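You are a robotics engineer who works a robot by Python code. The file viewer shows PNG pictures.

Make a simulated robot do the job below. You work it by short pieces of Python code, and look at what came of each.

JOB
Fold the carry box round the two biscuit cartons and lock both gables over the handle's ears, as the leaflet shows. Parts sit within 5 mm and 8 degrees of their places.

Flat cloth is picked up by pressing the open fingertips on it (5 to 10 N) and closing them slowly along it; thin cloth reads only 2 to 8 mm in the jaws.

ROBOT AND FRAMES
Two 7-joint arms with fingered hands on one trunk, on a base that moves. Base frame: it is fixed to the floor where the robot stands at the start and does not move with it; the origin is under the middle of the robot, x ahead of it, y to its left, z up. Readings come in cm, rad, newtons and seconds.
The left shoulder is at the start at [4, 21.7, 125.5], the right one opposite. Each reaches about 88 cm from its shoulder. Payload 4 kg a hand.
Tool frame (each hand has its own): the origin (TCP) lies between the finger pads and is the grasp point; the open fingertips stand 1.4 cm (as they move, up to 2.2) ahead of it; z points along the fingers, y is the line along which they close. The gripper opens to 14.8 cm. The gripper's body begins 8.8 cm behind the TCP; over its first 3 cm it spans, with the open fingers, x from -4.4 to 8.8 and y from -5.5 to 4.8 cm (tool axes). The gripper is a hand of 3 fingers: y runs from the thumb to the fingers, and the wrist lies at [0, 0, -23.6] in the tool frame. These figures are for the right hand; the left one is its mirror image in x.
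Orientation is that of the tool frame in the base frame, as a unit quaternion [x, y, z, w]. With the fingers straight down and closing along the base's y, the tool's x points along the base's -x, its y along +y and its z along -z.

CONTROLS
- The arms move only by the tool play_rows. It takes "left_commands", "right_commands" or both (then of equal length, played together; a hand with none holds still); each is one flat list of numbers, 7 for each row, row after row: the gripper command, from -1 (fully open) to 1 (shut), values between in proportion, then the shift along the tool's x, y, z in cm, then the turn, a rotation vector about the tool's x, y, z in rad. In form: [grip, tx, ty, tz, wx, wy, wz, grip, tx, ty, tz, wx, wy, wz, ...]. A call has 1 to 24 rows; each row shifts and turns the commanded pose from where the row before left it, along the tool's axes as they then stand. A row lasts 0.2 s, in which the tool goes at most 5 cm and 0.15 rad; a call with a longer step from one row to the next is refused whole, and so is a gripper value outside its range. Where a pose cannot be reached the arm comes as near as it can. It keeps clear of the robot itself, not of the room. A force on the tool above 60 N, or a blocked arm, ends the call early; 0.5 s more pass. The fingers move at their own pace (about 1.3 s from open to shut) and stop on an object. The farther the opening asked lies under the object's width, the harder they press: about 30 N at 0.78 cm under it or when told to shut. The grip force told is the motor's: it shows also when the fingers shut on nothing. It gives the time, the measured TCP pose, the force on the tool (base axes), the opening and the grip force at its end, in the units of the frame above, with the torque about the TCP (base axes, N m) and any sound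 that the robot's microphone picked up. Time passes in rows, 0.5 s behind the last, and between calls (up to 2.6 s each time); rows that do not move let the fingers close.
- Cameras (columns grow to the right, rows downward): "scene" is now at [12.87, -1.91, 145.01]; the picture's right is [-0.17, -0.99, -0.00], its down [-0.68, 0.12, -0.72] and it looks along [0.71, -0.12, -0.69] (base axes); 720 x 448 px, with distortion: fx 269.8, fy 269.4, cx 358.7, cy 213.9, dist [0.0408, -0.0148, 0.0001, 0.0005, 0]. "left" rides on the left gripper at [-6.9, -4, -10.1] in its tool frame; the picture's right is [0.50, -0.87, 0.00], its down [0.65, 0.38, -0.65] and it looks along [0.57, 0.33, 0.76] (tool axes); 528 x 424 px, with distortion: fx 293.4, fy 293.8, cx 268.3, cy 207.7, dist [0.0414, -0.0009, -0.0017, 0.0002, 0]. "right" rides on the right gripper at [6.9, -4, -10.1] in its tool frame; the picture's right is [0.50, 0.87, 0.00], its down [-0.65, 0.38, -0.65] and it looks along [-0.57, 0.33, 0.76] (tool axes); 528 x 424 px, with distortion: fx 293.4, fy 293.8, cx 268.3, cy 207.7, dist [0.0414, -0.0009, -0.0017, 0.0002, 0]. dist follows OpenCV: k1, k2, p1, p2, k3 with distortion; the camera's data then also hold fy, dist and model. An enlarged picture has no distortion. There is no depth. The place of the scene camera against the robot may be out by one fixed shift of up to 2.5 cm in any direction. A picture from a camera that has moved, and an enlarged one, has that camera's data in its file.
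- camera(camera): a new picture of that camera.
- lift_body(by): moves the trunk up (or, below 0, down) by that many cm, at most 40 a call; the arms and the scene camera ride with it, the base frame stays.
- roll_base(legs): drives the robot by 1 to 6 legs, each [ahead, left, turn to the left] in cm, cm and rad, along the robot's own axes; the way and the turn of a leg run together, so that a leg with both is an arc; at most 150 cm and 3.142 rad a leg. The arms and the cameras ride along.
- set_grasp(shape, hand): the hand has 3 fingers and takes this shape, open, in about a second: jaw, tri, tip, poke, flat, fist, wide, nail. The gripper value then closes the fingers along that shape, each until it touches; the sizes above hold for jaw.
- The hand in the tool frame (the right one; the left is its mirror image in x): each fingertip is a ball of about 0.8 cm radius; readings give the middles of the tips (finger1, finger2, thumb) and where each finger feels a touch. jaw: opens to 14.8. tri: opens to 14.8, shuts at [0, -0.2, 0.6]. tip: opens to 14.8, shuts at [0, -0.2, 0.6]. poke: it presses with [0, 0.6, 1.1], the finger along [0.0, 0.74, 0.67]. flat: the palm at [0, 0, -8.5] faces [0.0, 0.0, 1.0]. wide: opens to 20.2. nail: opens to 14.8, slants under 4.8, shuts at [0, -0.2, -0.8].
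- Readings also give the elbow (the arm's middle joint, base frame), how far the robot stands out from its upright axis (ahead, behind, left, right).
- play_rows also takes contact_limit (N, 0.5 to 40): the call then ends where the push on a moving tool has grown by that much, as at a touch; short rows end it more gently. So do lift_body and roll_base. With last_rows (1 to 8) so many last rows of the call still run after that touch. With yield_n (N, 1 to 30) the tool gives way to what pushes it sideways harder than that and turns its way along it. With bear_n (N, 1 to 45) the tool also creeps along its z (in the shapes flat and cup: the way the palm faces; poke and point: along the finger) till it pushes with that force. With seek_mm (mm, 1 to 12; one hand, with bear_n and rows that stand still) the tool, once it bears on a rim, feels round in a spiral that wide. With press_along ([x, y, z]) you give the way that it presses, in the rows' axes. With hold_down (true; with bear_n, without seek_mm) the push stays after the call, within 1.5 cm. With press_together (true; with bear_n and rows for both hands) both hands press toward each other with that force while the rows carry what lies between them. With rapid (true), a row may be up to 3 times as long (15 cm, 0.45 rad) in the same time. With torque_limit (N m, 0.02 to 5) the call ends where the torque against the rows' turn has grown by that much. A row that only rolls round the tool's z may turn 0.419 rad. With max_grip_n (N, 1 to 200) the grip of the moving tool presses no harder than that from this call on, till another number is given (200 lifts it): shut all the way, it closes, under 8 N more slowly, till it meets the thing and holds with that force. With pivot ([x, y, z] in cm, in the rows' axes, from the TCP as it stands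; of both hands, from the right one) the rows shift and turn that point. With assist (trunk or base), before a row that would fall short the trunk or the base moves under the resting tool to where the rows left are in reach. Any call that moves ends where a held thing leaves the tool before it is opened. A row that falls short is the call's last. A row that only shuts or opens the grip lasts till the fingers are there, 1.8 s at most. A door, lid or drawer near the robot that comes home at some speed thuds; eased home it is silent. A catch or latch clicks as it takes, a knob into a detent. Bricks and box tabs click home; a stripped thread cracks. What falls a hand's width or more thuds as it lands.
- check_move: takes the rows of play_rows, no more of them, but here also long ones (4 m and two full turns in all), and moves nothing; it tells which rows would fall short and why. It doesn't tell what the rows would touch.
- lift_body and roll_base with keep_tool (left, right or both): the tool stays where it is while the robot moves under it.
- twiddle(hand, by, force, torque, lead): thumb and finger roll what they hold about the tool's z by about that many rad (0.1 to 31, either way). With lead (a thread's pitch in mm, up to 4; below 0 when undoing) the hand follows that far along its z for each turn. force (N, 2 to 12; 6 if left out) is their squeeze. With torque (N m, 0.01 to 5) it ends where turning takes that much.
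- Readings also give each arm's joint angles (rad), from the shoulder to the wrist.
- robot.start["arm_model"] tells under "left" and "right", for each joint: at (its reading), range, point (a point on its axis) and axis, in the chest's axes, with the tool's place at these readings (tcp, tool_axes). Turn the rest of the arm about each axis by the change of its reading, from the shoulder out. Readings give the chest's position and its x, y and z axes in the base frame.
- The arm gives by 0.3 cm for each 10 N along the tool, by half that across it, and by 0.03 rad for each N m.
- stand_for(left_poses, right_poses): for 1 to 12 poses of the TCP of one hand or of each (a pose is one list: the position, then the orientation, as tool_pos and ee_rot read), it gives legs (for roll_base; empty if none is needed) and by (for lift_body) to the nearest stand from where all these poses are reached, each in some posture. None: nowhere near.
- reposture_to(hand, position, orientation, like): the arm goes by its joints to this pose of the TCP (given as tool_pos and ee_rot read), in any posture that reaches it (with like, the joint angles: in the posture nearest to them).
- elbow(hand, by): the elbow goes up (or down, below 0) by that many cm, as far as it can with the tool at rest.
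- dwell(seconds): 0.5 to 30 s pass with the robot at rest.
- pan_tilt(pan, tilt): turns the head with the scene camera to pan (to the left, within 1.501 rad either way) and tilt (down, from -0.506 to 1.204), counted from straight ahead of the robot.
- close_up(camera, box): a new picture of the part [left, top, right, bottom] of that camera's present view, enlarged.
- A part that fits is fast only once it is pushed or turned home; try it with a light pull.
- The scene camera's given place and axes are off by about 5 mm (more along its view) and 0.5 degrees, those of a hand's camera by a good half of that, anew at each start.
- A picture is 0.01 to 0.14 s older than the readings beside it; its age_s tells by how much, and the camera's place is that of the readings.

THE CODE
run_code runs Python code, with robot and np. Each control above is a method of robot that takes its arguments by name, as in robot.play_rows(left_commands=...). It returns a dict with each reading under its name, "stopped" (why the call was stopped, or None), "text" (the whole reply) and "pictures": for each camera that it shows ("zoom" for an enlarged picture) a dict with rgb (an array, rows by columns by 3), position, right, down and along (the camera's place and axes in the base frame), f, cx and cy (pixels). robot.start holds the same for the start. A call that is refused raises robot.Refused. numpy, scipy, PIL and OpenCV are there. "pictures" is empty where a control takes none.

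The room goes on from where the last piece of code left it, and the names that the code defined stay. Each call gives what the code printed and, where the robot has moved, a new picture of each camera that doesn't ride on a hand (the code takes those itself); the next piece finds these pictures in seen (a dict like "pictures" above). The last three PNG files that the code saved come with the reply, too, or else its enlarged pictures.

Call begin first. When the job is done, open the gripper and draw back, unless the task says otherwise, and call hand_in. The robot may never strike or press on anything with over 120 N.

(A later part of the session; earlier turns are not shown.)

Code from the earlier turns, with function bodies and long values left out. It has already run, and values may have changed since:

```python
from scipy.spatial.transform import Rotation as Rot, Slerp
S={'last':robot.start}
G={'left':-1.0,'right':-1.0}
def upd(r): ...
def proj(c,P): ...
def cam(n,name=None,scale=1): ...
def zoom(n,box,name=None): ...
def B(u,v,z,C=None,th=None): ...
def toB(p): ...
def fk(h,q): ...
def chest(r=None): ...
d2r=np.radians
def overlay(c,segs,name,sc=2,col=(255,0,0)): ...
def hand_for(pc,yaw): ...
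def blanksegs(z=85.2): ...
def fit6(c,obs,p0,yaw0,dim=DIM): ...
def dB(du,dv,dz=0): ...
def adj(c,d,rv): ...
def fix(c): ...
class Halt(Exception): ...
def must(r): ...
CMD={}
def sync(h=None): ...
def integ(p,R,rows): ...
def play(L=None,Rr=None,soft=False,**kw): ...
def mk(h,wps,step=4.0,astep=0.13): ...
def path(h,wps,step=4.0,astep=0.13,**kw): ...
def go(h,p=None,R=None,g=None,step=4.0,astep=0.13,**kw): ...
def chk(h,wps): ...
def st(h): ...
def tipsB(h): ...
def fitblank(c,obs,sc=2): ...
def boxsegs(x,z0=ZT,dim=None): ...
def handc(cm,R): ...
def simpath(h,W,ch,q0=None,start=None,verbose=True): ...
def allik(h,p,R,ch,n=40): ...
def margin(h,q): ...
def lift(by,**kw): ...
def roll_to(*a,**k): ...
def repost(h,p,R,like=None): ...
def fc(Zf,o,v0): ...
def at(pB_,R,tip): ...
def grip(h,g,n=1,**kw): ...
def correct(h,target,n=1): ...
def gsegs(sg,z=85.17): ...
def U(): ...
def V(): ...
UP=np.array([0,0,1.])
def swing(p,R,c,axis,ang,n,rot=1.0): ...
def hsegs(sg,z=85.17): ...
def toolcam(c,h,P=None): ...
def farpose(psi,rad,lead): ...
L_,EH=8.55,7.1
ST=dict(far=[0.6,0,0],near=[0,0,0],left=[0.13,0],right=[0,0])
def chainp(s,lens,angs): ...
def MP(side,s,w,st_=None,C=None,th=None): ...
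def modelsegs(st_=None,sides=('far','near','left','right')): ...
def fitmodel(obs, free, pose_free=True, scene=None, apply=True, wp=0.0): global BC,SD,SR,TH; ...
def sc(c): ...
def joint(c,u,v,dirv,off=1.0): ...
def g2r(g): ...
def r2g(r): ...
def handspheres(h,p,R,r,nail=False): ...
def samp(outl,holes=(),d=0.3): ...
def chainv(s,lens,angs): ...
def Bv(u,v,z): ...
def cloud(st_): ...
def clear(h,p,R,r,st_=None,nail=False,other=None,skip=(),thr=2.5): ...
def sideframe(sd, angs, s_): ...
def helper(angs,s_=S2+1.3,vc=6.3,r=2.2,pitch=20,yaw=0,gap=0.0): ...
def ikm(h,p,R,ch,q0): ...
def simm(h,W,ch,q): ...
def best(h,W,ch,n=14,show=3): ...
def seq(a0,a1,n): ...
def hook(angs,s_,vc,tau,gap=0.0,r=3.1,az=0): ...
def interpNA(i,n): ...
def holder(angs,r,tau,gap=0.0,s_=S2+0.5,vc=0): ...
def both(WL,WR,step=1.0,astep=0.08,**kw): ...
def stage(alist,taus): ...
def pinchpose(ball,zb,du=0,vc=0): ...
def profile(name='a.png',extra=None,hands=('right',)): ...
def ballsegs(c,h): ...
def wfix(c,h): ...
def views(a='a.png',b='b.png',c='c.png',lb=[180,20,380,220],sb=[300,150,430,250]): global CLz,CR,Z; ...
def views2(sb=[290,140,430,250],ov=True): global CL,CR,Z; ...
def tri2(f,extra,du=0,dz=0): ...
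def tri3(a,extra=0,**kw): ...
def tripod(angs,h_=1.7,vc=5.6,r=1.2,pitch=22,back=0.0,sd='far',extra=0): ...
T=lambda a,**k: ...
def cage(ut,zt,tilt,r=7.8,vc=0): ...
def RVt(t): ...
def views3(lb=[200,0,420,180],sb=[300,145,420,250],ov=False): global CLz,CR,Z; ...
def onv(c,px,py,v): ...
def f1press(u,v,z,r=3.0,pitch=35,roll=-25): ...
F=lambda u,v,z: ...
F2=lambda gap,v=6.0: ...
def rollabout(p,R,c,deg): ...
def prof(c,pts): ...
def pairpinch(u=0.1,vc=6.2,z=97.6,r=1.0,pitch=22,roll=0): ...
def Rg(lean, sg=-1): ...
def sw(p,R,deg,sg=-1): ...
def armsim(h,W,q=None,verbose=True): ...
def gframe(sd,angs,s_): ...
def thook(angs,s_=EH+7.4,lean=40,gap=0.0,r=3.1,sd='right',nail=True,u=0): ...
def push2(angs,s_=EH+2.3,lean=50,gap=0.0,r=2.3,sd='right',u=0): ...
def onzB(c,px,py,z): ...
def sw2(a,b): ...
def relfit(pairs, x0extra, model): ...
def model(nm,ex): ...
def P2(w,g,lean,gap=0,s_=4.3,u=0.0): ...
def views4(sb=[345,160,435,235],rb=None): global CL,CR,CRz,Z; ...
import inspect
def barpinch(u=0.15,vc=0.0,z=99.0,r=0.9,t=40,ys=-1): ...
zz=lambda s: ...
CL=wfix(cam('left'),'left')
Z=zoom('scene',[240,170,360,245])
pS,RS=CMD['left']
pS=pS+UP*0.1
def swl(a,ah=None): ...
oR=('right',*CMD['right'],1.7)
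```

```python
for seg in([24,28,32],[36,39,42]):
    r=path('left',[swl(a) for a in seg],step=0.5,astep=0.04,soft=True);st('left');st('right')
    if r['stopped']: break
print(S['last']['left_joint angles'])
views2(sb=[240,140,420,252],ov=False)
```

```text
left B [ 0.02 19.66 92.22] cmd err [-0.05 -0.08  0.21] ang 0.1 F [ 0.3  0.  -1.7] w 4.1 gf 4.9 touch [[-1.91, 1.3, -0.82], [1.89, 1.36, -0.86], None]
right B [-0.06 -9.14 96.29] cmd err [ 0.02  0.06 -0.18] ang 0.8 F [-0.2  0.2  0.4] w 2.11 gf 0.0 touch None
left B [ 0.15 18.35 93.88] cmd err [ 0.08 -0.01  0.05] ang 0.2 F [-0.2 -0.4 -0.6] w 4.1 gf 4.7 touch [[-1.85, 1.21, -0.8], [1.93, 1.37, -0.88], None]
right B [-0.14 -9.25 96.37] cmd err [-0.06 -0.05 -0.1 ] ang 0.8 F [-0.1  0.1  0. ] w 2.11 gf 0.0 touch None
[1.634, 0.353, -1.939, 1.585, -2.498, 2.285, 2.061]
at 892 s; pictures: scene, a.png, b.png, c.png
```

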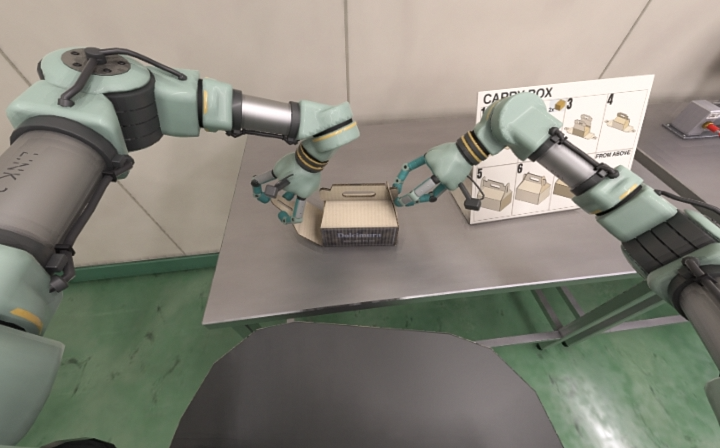

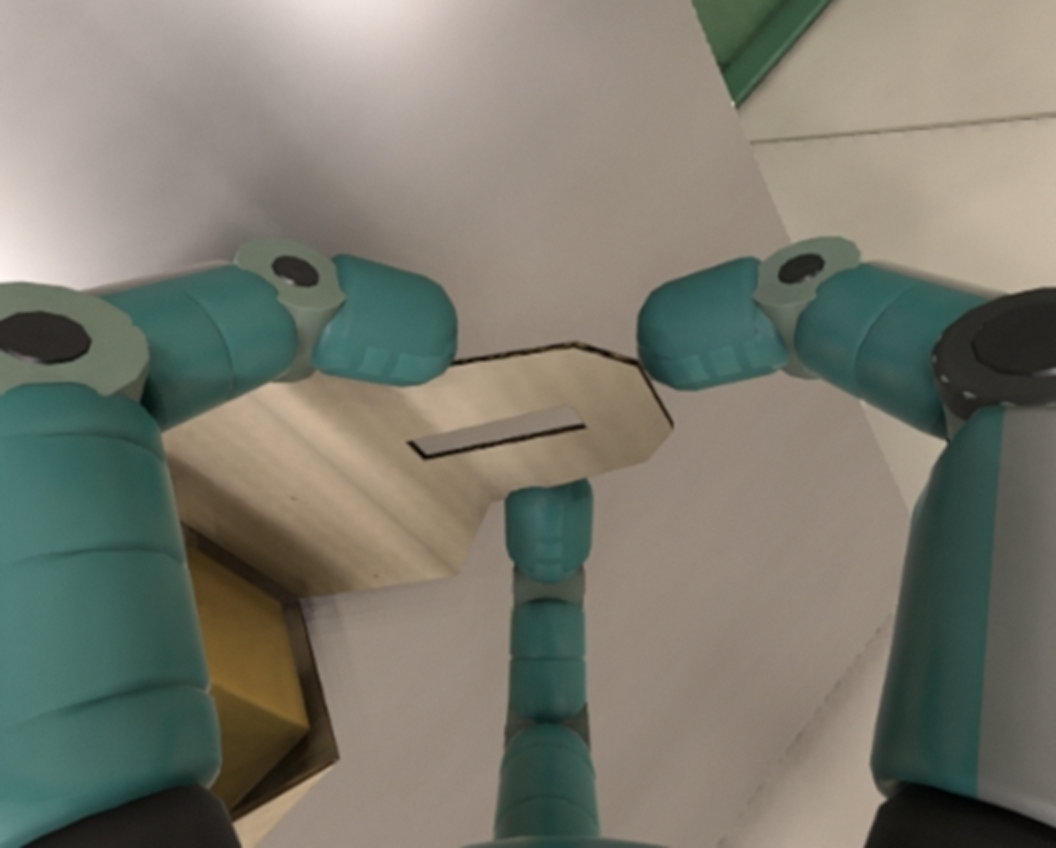

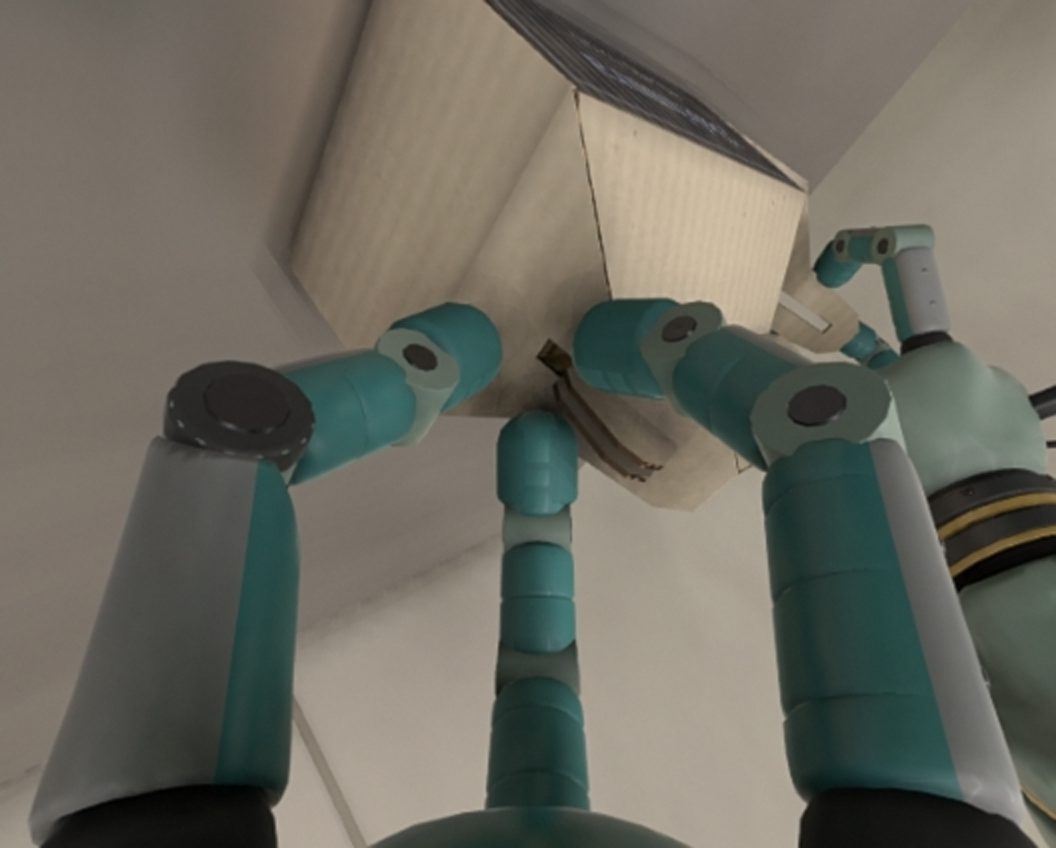

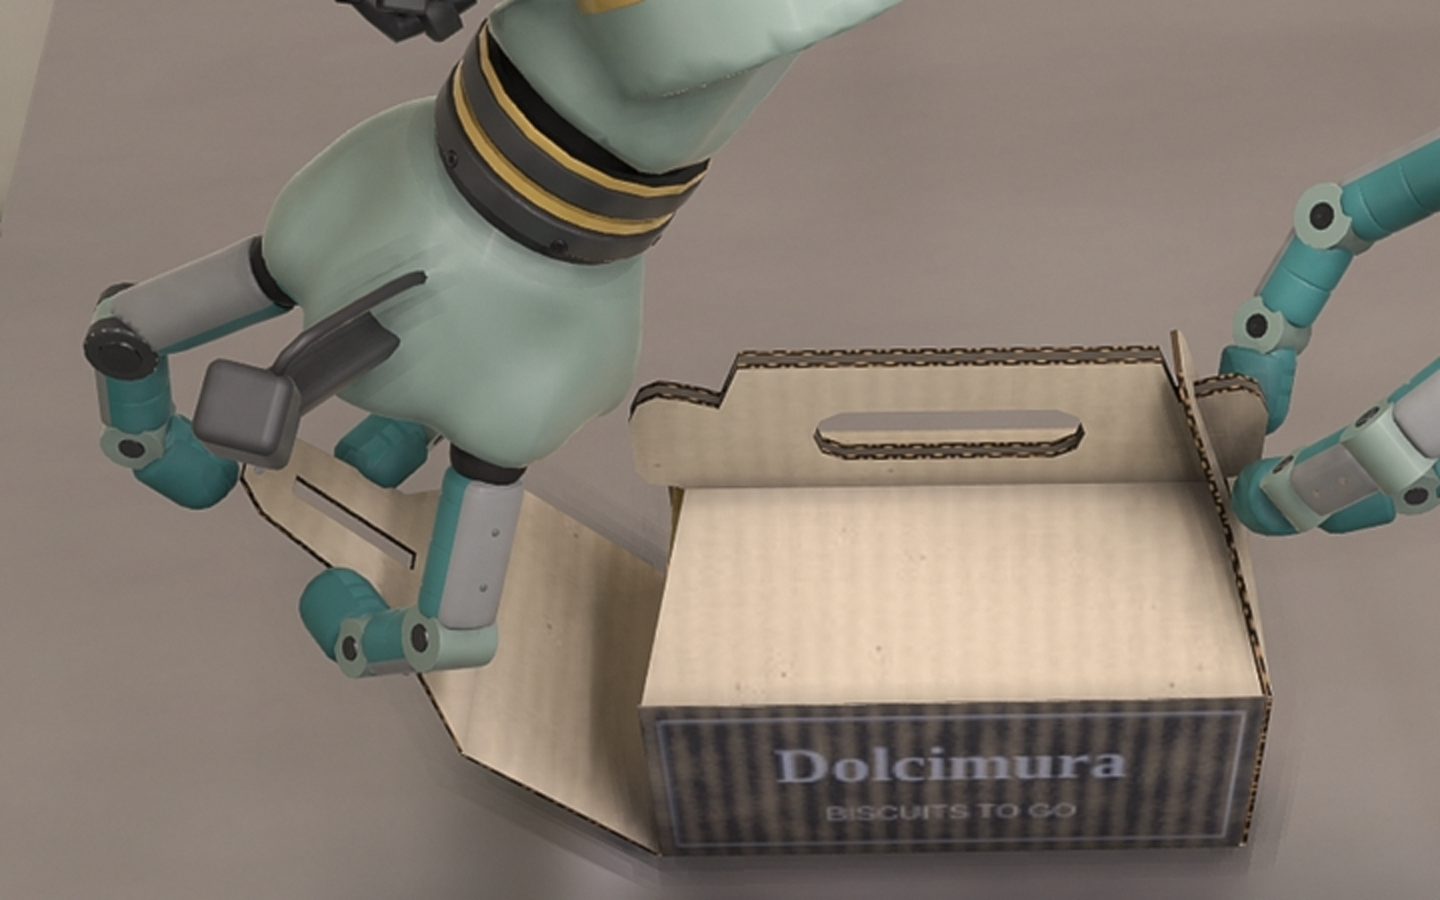

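```python
r=path('left',[swl(a) for a in(36,30,25,20)],step=0.7,astep=0.05,soft=True);st('left')
if r['stopped']: r=path('left',[swl(20)],step=0.7,astep=0.05,soft=True);st('left')
grip('left',0.25,4);st('left')
p,R=CMD['left']
r=go('left',p-R.apply([0,0,3.5])+V()*1.5,R,step=0.8,contact_limit=3,soft=True);st('left')
views2(sb=[240,160,420,272],ov=False)
```

```text
left B [ 0.13 21.07 89.64] cmd err [0.06 0.12 0.1 ] ang 0.3 F [-0.4  0.4  0.7] w 4.13 gf 5.6 touch [[-1.91, 1.28, -0.92], [1.89, 1.33, -0.91], None]
left B [ 0.15 21.03 89.65] cmd err [0.08 0.08 0.11] ang 0.3 F [-0.08  0.2   0.25] w 5.36 gf 0.1 touch None
left B [ 0.05 21.53 92.99] cmd err [-0.01  0.08  0.1 ] ang 0.2 F [-0.5  0.5  0.3] w 5.36 gf 0.0 touch None
at 900 s; pictures: scene, a.png, b.png, c.png
```

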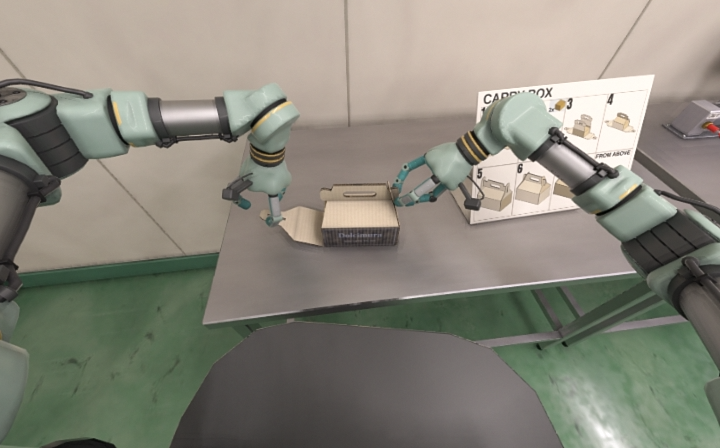

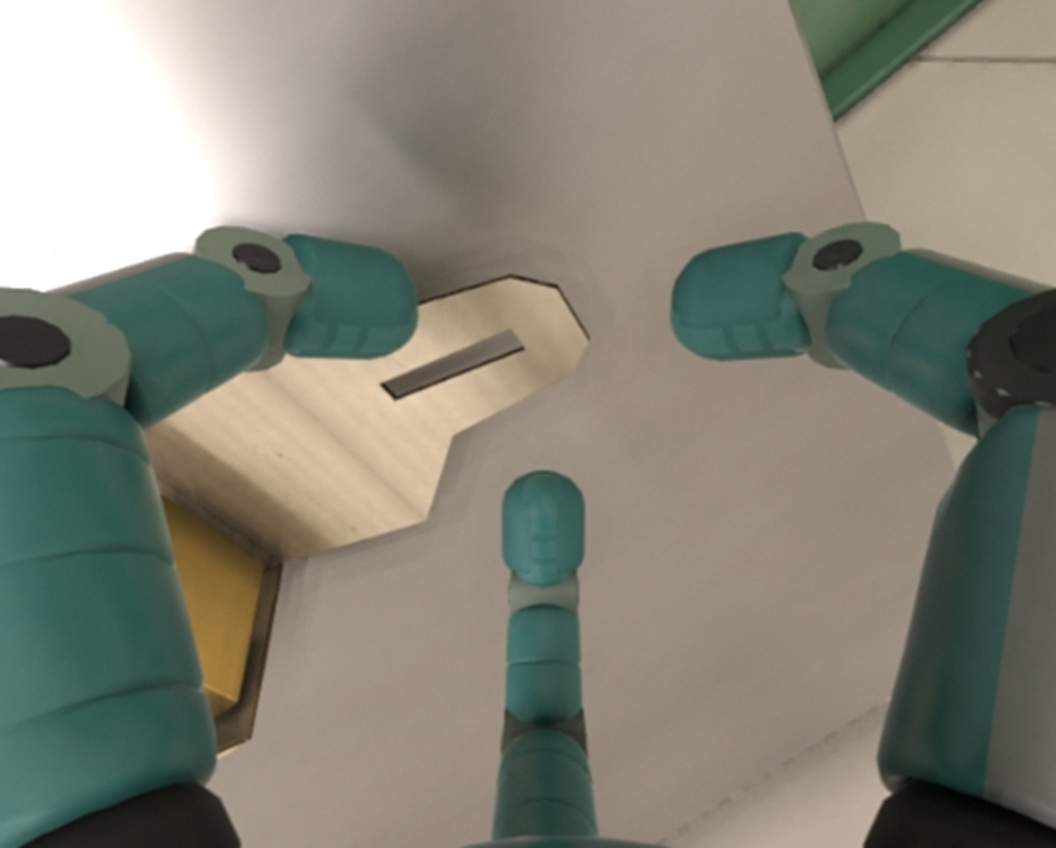

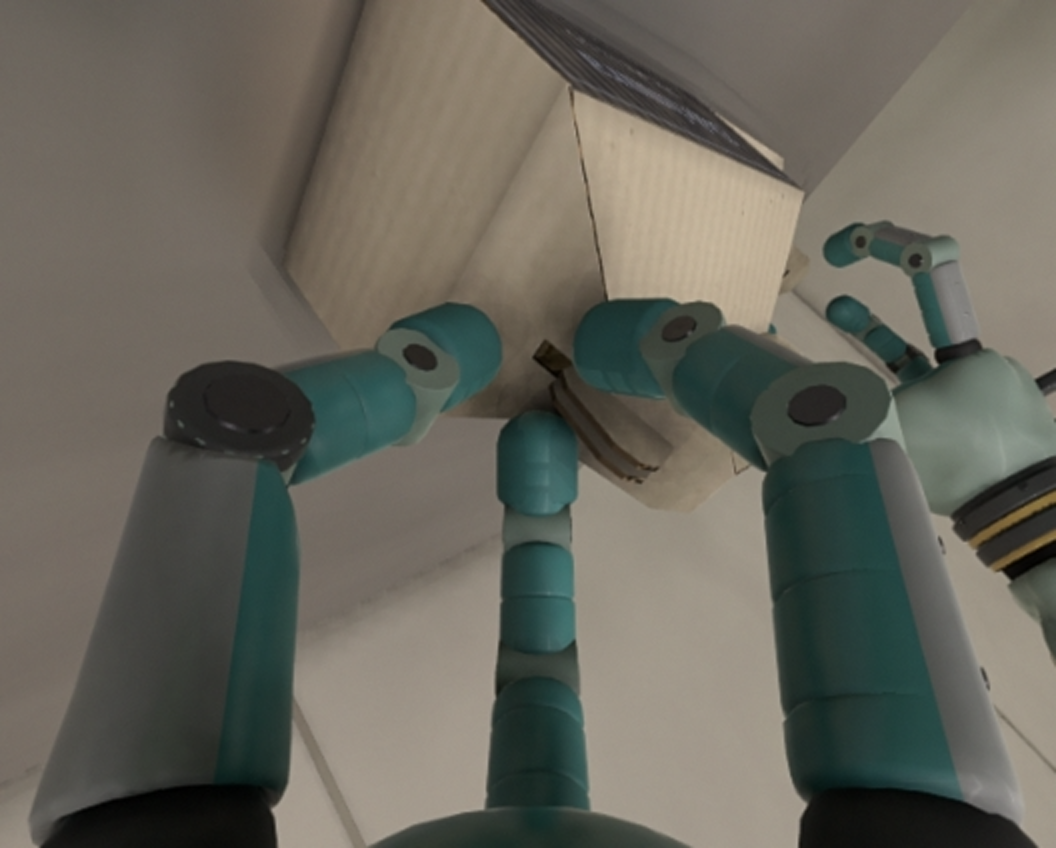

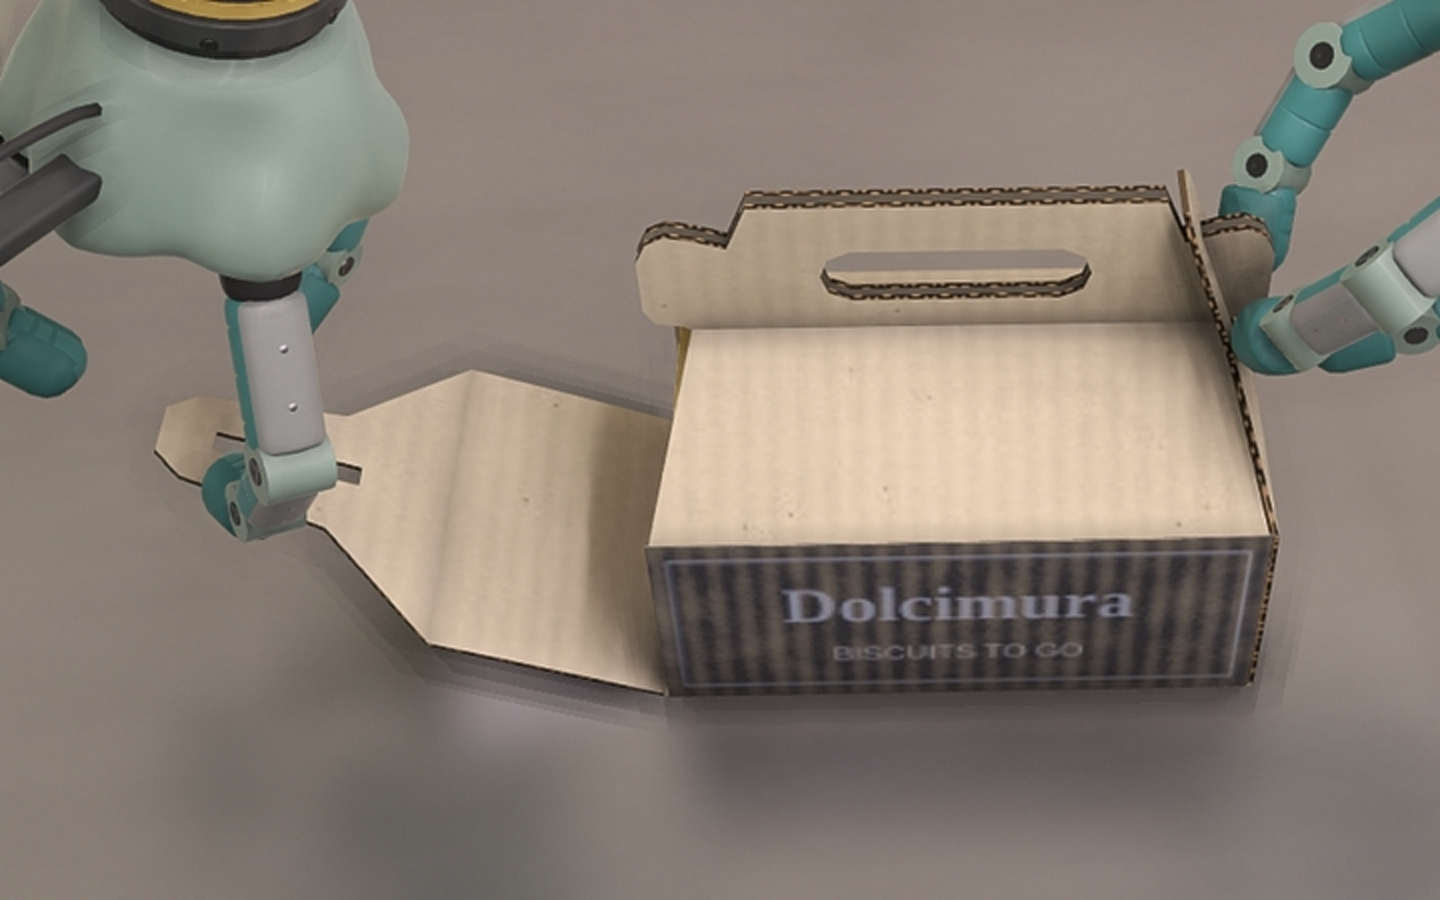

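```python
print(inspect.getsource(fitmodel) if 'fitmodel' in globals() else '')
from scipy.optimize import least_squares
obs=[(CL,15.5,0.8,(556,285)),(CL,15.5,-0.8,(590,339)),(CL,EH+6.89,-0.34,(524,348)),(CL,EH+2.68,-0.34,(397,399)),(CL,EH,-5.16,(426,520)),(CL,10.45,-2.13,(453,436))]
def res(x):
    st_=dict(ST);st_['left']=[x[0],x[1]];C=B(x[2],x[3],85.2)
    return np.concatenate([(proj(c,MP('left',s,w,st_,C)+UP*0.1)[0]+.5)*2-.5-px for c,s,w,px in obs]+[[x[1]*100,x[3]*10]])
f=least_squares(res,[.35,0,0,0]);print(np.degrees(f.x[:2]),f.x[2:],f.fun)
ST['left']=[f.x[0],f.x[1]]
TL=lambda w,g,s_=14.1,lean=40,gap=0,r=3.2:thook([d2r(w),d2r(g)],s_=s_,lean=lean,gap=gap,r=r,sd='left')
oR=('right',*CMD['right'],1.7)
w0=np.degrees(f.x[0])
for a in[(w0,0,18,40,0.7),(w0,0,16,40,0.7),(w0,0,14.1,40,0.7),(30,1,14.1,40,0),(45,3,14.1,40,0),(60,6,14.1,40,0),(70,8,14.1,40,0),(78,9,14.1,40,0)]:
    st_=dict(ST);st_['left']=[d2r(a[0]),d2r(a[1])]
    print(np.round(a,1),toB(TL(*a)[0]),clear('left',*TL(*a),3.2,st_,nail=True,other=oR))
```

```text
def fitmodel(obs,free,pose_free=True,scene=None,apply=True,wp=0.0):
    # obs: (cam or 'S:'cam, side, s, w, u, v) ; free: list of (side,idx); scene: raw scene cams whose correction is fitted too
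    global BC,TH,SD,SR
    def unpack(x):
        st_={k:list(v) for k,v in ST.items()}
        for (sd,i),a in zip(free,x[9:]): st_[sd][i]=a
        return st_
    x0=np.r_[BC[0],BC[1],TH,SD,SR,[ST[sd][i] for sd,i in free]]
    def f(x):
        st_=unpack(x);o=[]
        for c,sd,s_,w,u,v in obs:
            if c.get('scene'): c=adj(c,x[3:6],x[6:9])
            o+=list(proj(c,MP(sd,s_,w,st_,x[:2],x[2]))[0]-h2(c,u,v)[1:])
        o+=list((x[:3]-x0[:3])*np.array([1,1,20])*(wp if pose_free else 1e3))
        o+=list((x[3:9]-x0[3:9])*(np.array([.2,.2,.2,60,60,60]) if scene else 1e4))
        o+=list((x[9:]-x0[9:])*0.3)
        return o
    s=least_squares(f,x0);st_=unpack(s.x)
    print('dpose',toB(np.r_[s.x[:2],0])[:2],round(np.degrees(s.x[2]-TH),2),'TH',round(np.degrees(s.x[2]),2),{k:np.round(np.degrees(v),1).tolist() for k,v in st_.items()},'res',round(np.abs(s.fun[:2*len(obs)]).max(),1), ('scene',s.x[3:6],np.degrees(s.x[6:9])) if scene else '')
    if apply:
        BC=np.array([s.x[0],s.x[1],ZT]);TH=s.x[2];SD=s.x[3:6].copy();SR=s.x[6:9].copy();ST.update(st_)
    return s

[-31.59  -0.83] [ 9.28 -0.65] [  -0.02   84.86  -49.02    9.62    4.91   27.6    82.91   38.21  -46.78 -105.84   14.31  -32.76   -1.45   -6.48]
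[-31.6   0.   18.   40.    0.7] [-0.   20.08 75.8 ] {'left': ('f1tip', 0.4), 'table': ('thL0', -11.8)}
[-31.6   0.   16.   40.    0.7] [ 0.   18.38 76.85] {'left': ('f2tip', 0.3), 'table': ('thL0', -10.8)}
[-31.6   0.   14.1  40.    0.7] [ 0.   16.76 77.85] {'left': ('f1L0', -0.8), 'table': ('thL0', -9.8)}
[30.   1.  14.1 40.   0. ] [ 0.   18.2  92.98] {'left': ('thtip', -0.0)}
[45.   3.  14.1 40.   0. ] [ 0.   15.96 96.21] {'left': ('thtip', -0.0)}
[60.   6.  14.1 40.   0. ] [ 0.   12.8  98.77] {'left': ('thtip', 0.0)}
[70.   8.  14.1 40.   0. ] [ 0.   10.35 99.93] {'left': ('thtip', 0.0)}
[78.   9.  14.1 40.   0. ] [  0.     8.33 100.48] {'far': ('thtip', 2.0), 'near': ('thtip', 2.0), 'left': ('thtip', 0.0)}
at 900 s; pictures: none, as the robot has not moved
```

```python
obs=[(c,s,-w,px) for c,s,w,px in obs]
f=least_squares(res,[.35,0,0,0]);print(np.degrees(f.x[:2]),f.x[2:],f.fun)
w0=float(np.degrees(f.x[0]));assert 15<w0<28
ST['left']=[f.x[0],f.x[1]]
for a in[(w0,0,18,40,0.7),(w0,0,16,40,0.7),(w0,0,14.1,40,0.7),(w0,0,14.1,40,0.3)]:
    st_=dict(ST);st_['left']=[d2r(a[0]),d2r(a[1])]
    print(np.round(a,1),toB(TL(*a)[0]),clear('left',*TL(*a),3.2,st_,nail=True,other=oR))
overlay(CL,modelsegs(),'a.png')
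```

```text
[26.03 -2.57] [-0.12  0.21] [-1.07  2.76 -2.34  0.37  0.64 -0.57 -0.47  0.68  2.43 -3.1   0.82 -2.34 -4.48  2.14]
[26.   0.  18.  40.   0.7] [ 0.   22.46 93.06] {'left': ('thtip', 2.1)}
[26.   0.  16.  40.   0.7] [ 0.   20.66 92.18] {'left': ('thtip', 0.8)}
[26.   0.  14.1 40.   0.7] [ 0.   18.96 91.35] {'left': ('thtip', 0.7)}
[26.   0.  14.1 40.   0.3] [ 0.   18.78 91.7 ] {'left': ('thtip', 0.3)}
at 900 s; pictures: a.png
```

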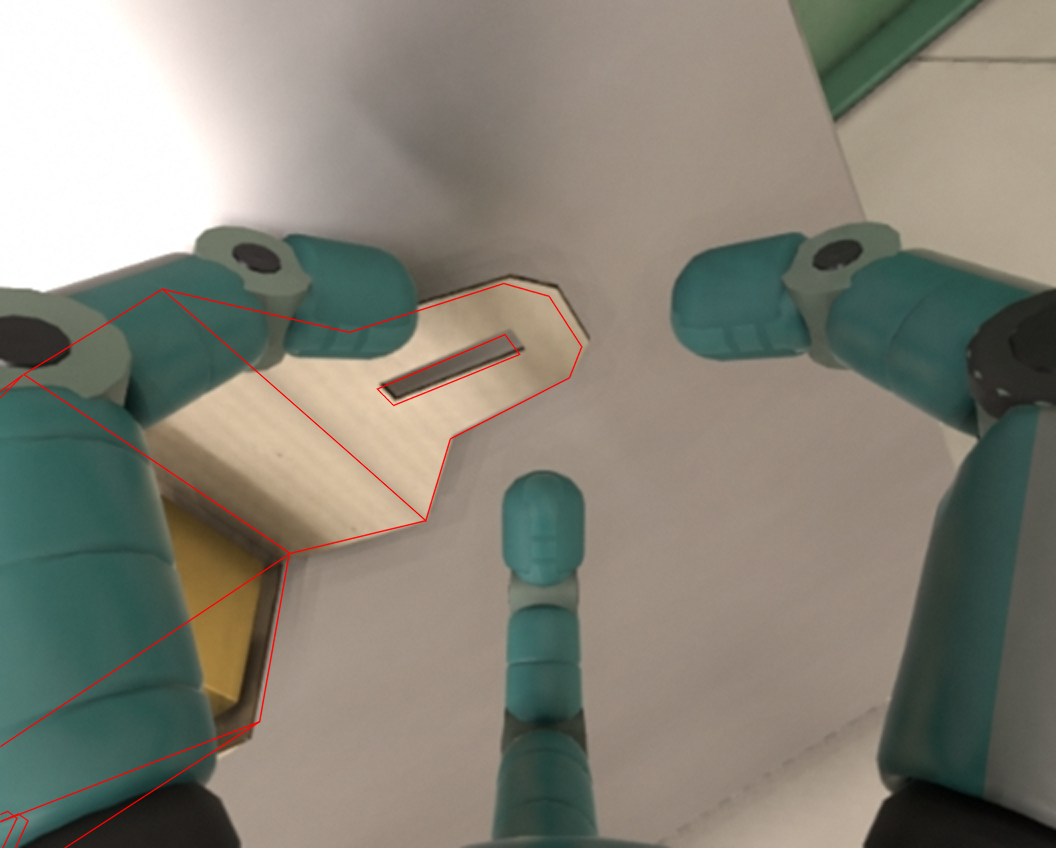

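```python
BC=B(-0.08,0.15,85.2)
def gate(h,W,r,st_=None,nail=False,other=None,skip=(),lim=0.25,n=6):
    p0,R0_=CMD[h];worst=(99,None)
    for w in W:
        rv=(R0_.inv()*w[1]).as_rotvec()
        for i in range(1,n+1):
            c=clear(h,p0+(w[0]-p0)*i/n,R0_*Rot.from_rotvec(rv*i/n),r,st_,nail,other,skip)
            for k,v in c.items():
                if v[-1]<worst[0]: worst=(v[-1],k,v)
        p0,R0_=w[:2]
    print('worst',worst);return worst[0]>=lim
W=[(B(0,24,96),Rg(10,1),0.31),(B(0,24.5,95),Rg(40,1)),TL(23,0,18.5,40,0.7),TL(23,0,14.1,40,0.5)]
if gate('left',W,3.3,nail=True,other=oR) and chk('left',W):
    path('left',W[:3],step=2,astep=0.12)
    r=path('left',W[3:],step=0.5,contact_limit=2.5,soft=True);st('left');print(tipsB('left'))
    views2(sb=[240,160,420,272],ov=False)
```

```text
worst (1.0, 'left', ('thtip', 1.0))
every row is in reach
left B [ 0.11 19.17 90.86] cmd err [0.11 0.06 0.05] ang 0.2 F [0.  0.  0.2] w 5.08 gf 0.2 touch None
[[-2.82 18.27 92.41]
 [ 2.97 18.3  92.45]
 [ 0.17 22.13 89.24]]
at 905 s; pictures: scene, a.png, b.png, c.png
```

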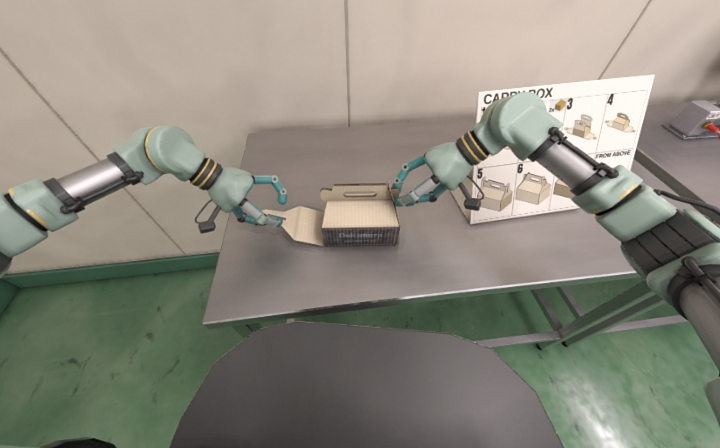

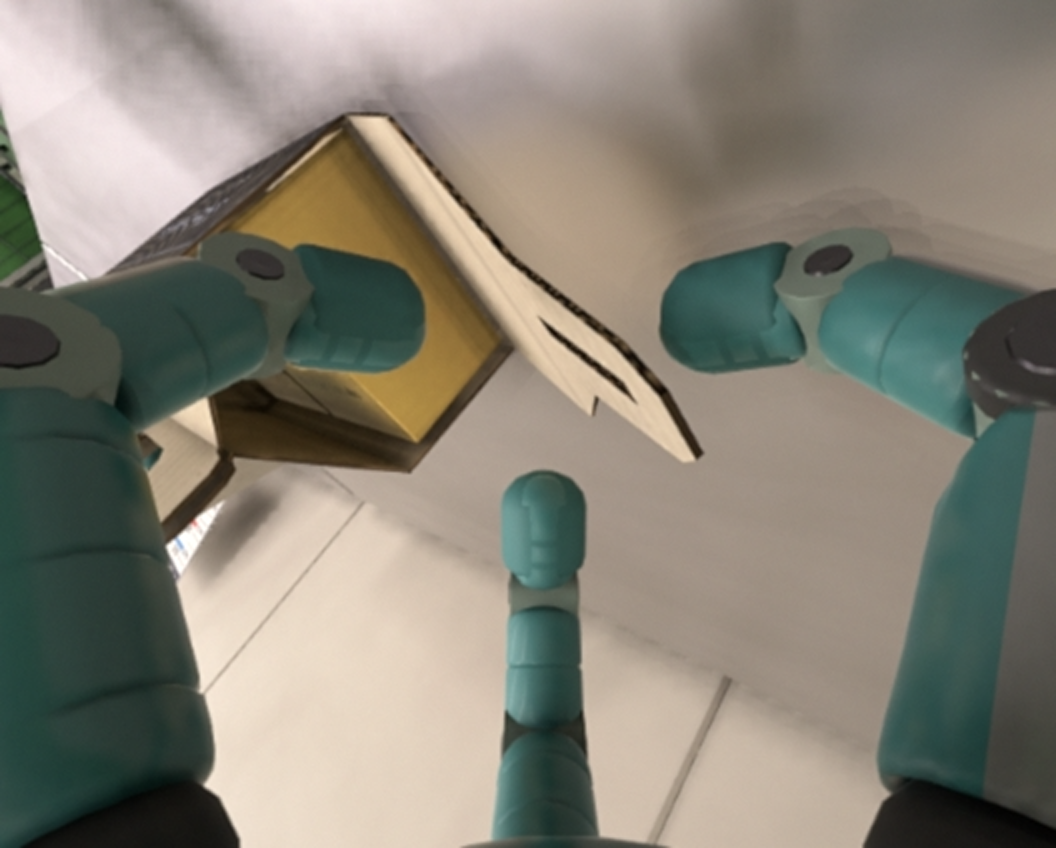

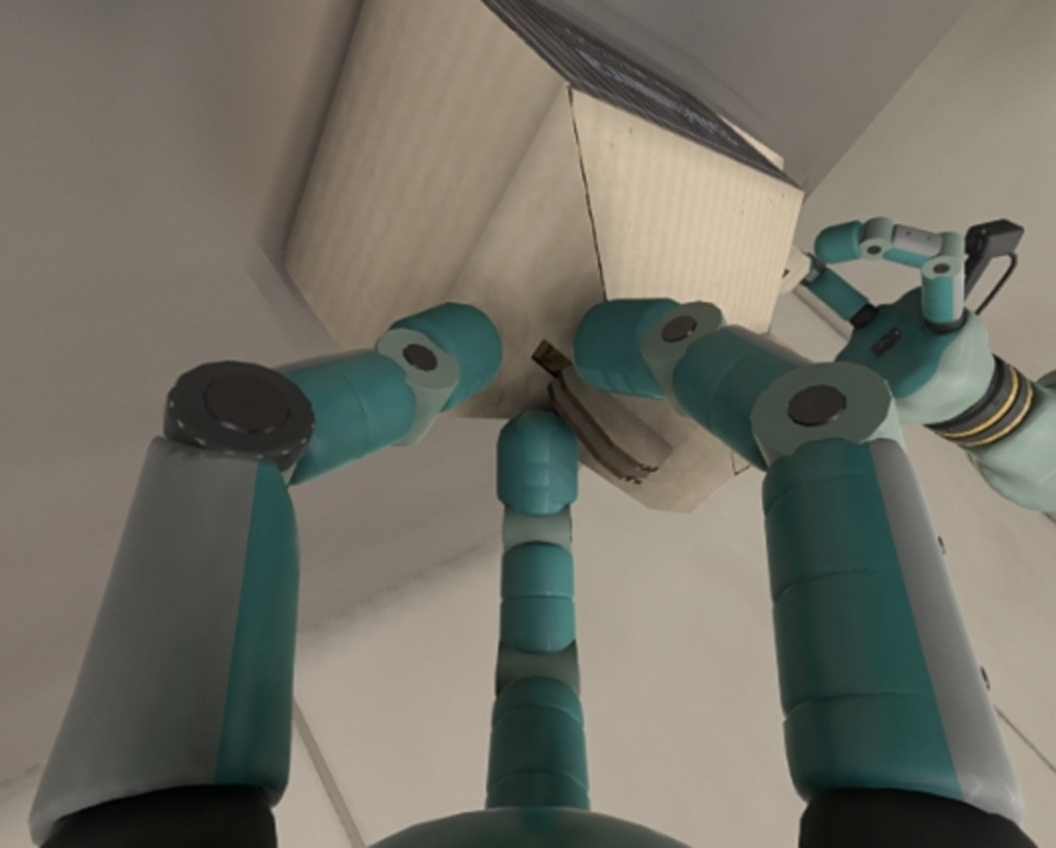

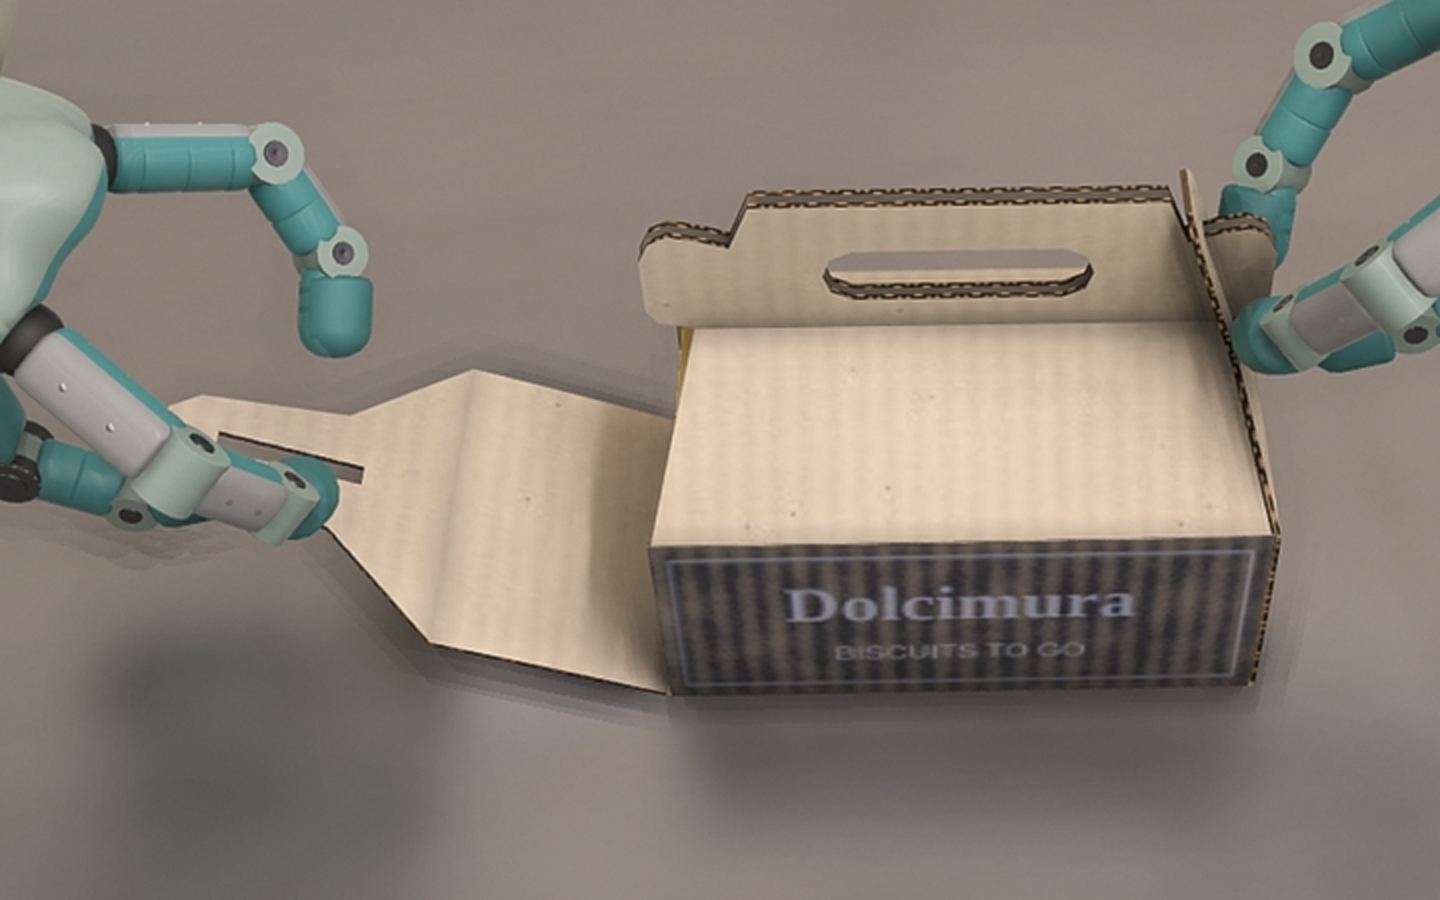

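```python
r=path('left',[TL(25,0),TL(32,2),TL(40,3),TL(48,4),TL(55,5)],step=0.8,contact_limit=4,soft=True);st('left');st('right')
if not r['stopped']:
    r=path('left',[TL(62,6),TL(70,8),TL(78,9)],step=0.6,contact_limit=4,soft=True);st('left');st('right')
views2(sb=[280,150,430,250],ov=False)
```

```text
left B [ 0.02 13.95 98.14] cmd err [0.02 0.01 0.12] ang 0.2 F [-0.6  0.3 -0.8] w 5.08 gf 0.1 touch None
right B [-0.04 -9.21 96.34] cmd err [-0.04  0.14 -0.13] ang 0.7 F [-1.   0.2  0.1] w 2.11 gf 0.1 touch None
left B [  0.1    8.19 100.45] cmd err [ 0.1  -0.14 -0.03] ang 0.3 F [1.3 1.  0. ] w 5.08 gf 0.1 touch None
right B [-0.04 -9.24 96.33] cmd err [-0.04  0.11 -0.14] ang 0.7 F [0.4 0.4 0.4] w 2.11 gf 0.0 touch None
at 913 s; pictures: scene, a.png, b.png, c.png
```

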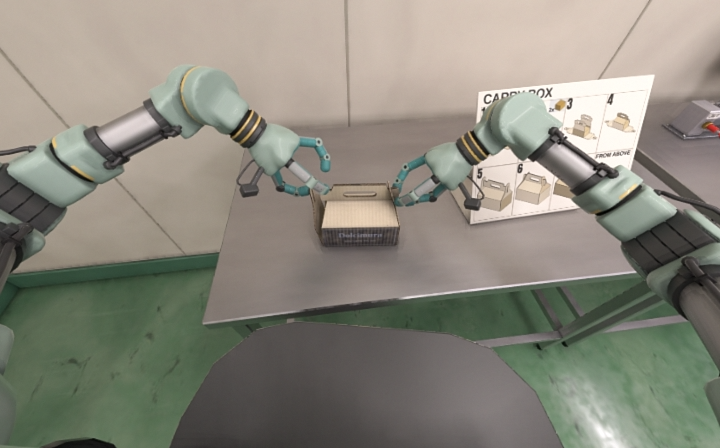

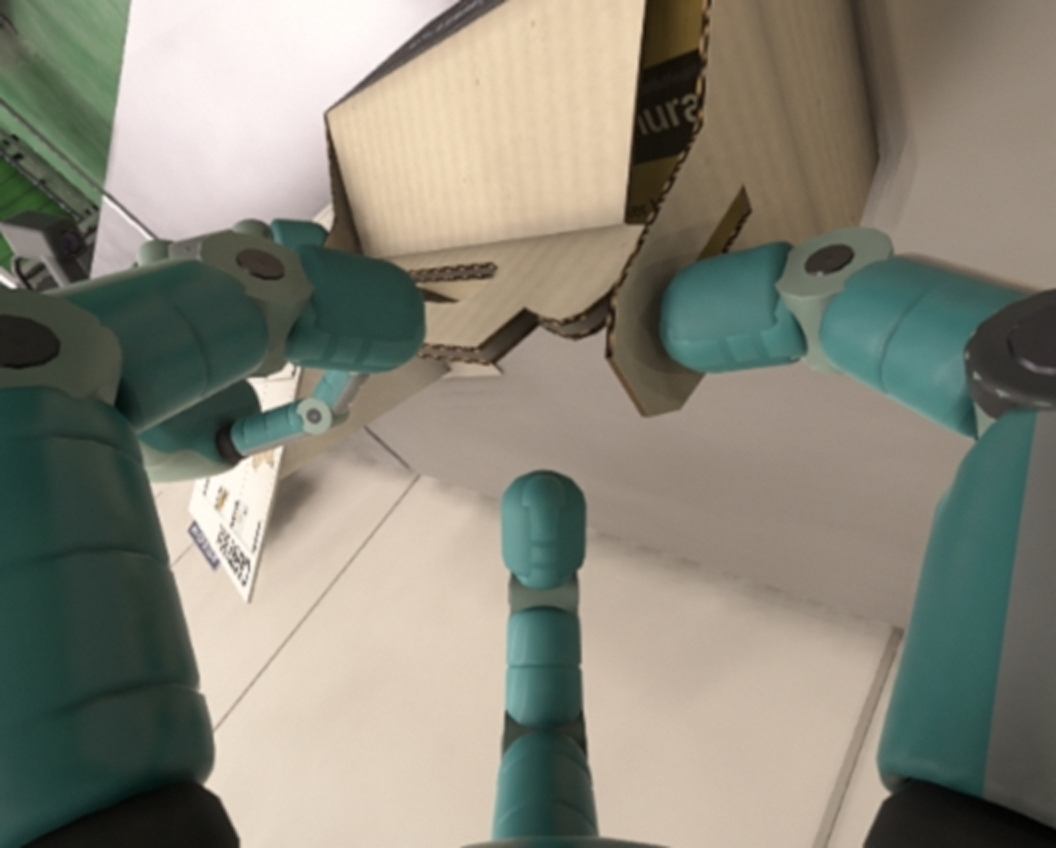

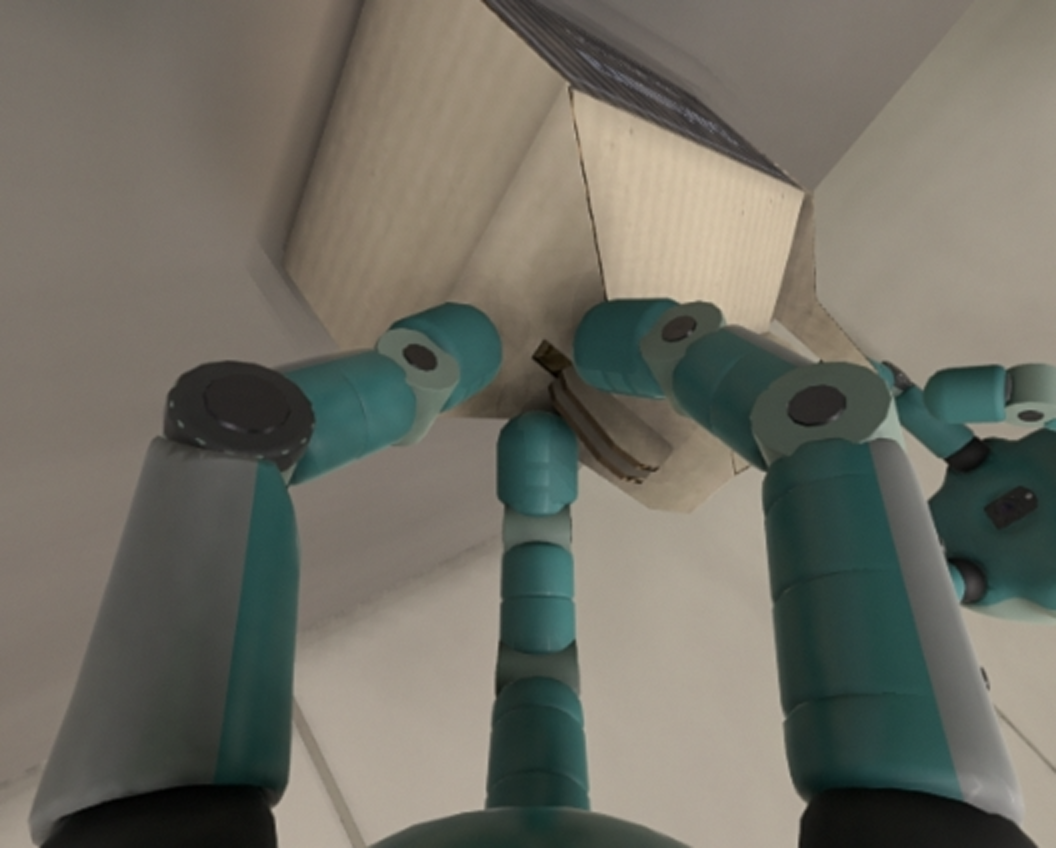

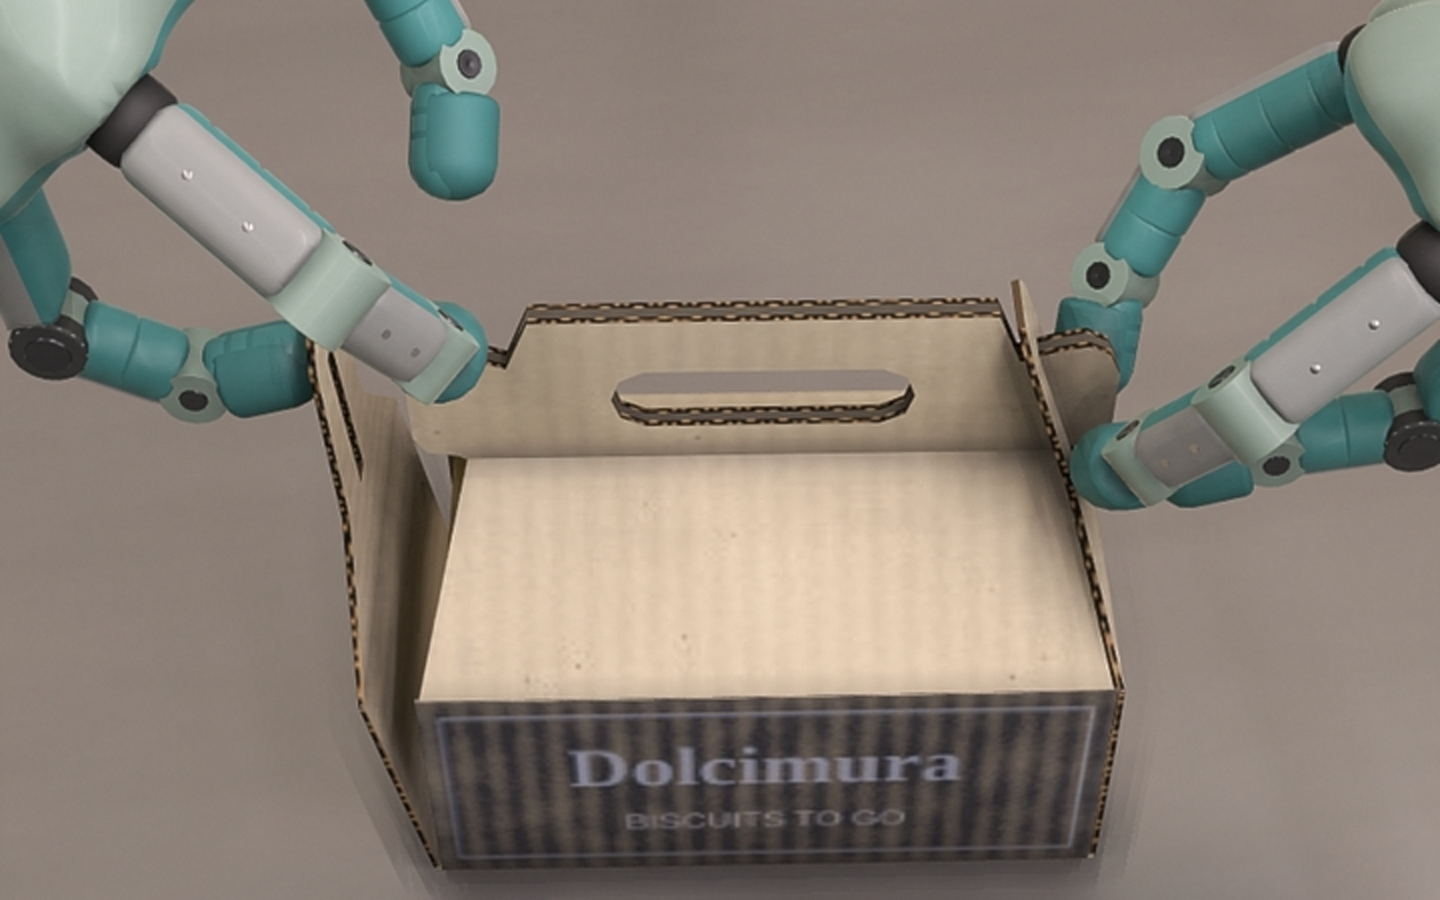

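```python
r=path('left',[TL(70,7),TL(62,5),TL(54,3),TL(46,0),TL(46,0,gap=0.7)],step=0.9);st('left')
r=path('left',[TL(45,0,s_=18.5,gap=1.0)],step=0.8,contact_limit=3,soft=True);st('left')
ST['left']=[d2r(49),0]
PL=lambda w,g,lean,gap=0,s_=4.3,u=0.0:push2([d2r(w),d2r(g)],s_=EH+s_,lean=lean,gap=gap,r=1.7,sd='left',u=u)
Wb=(B(0,27,99),Rg(55,1))
print(clear('left',*Wb,8.2))
if gate('left',[Wb],3.2,nail=True):
    go('left',*Wb,step=2)
    views2(sb=[250,150,430,262])
```

```text
left B [-0.01 16.6  95.68] cmd err [-0.01  0.07  0.05] ang 0.3 F [ 0.4 -0.4 -0.7] w 5.08 gf 0.1 touch None
left B [ 0.07 19.99 98.33] cmd err [ 0.07 -0.02 -0.  ] ang 0.2 F [ 1.  -0.3  0.8] w 5.08 gf 0.1 touch None
{}
worst (99, None)
at 919 s; pictures: scene, a.png, b.png, c.png
```

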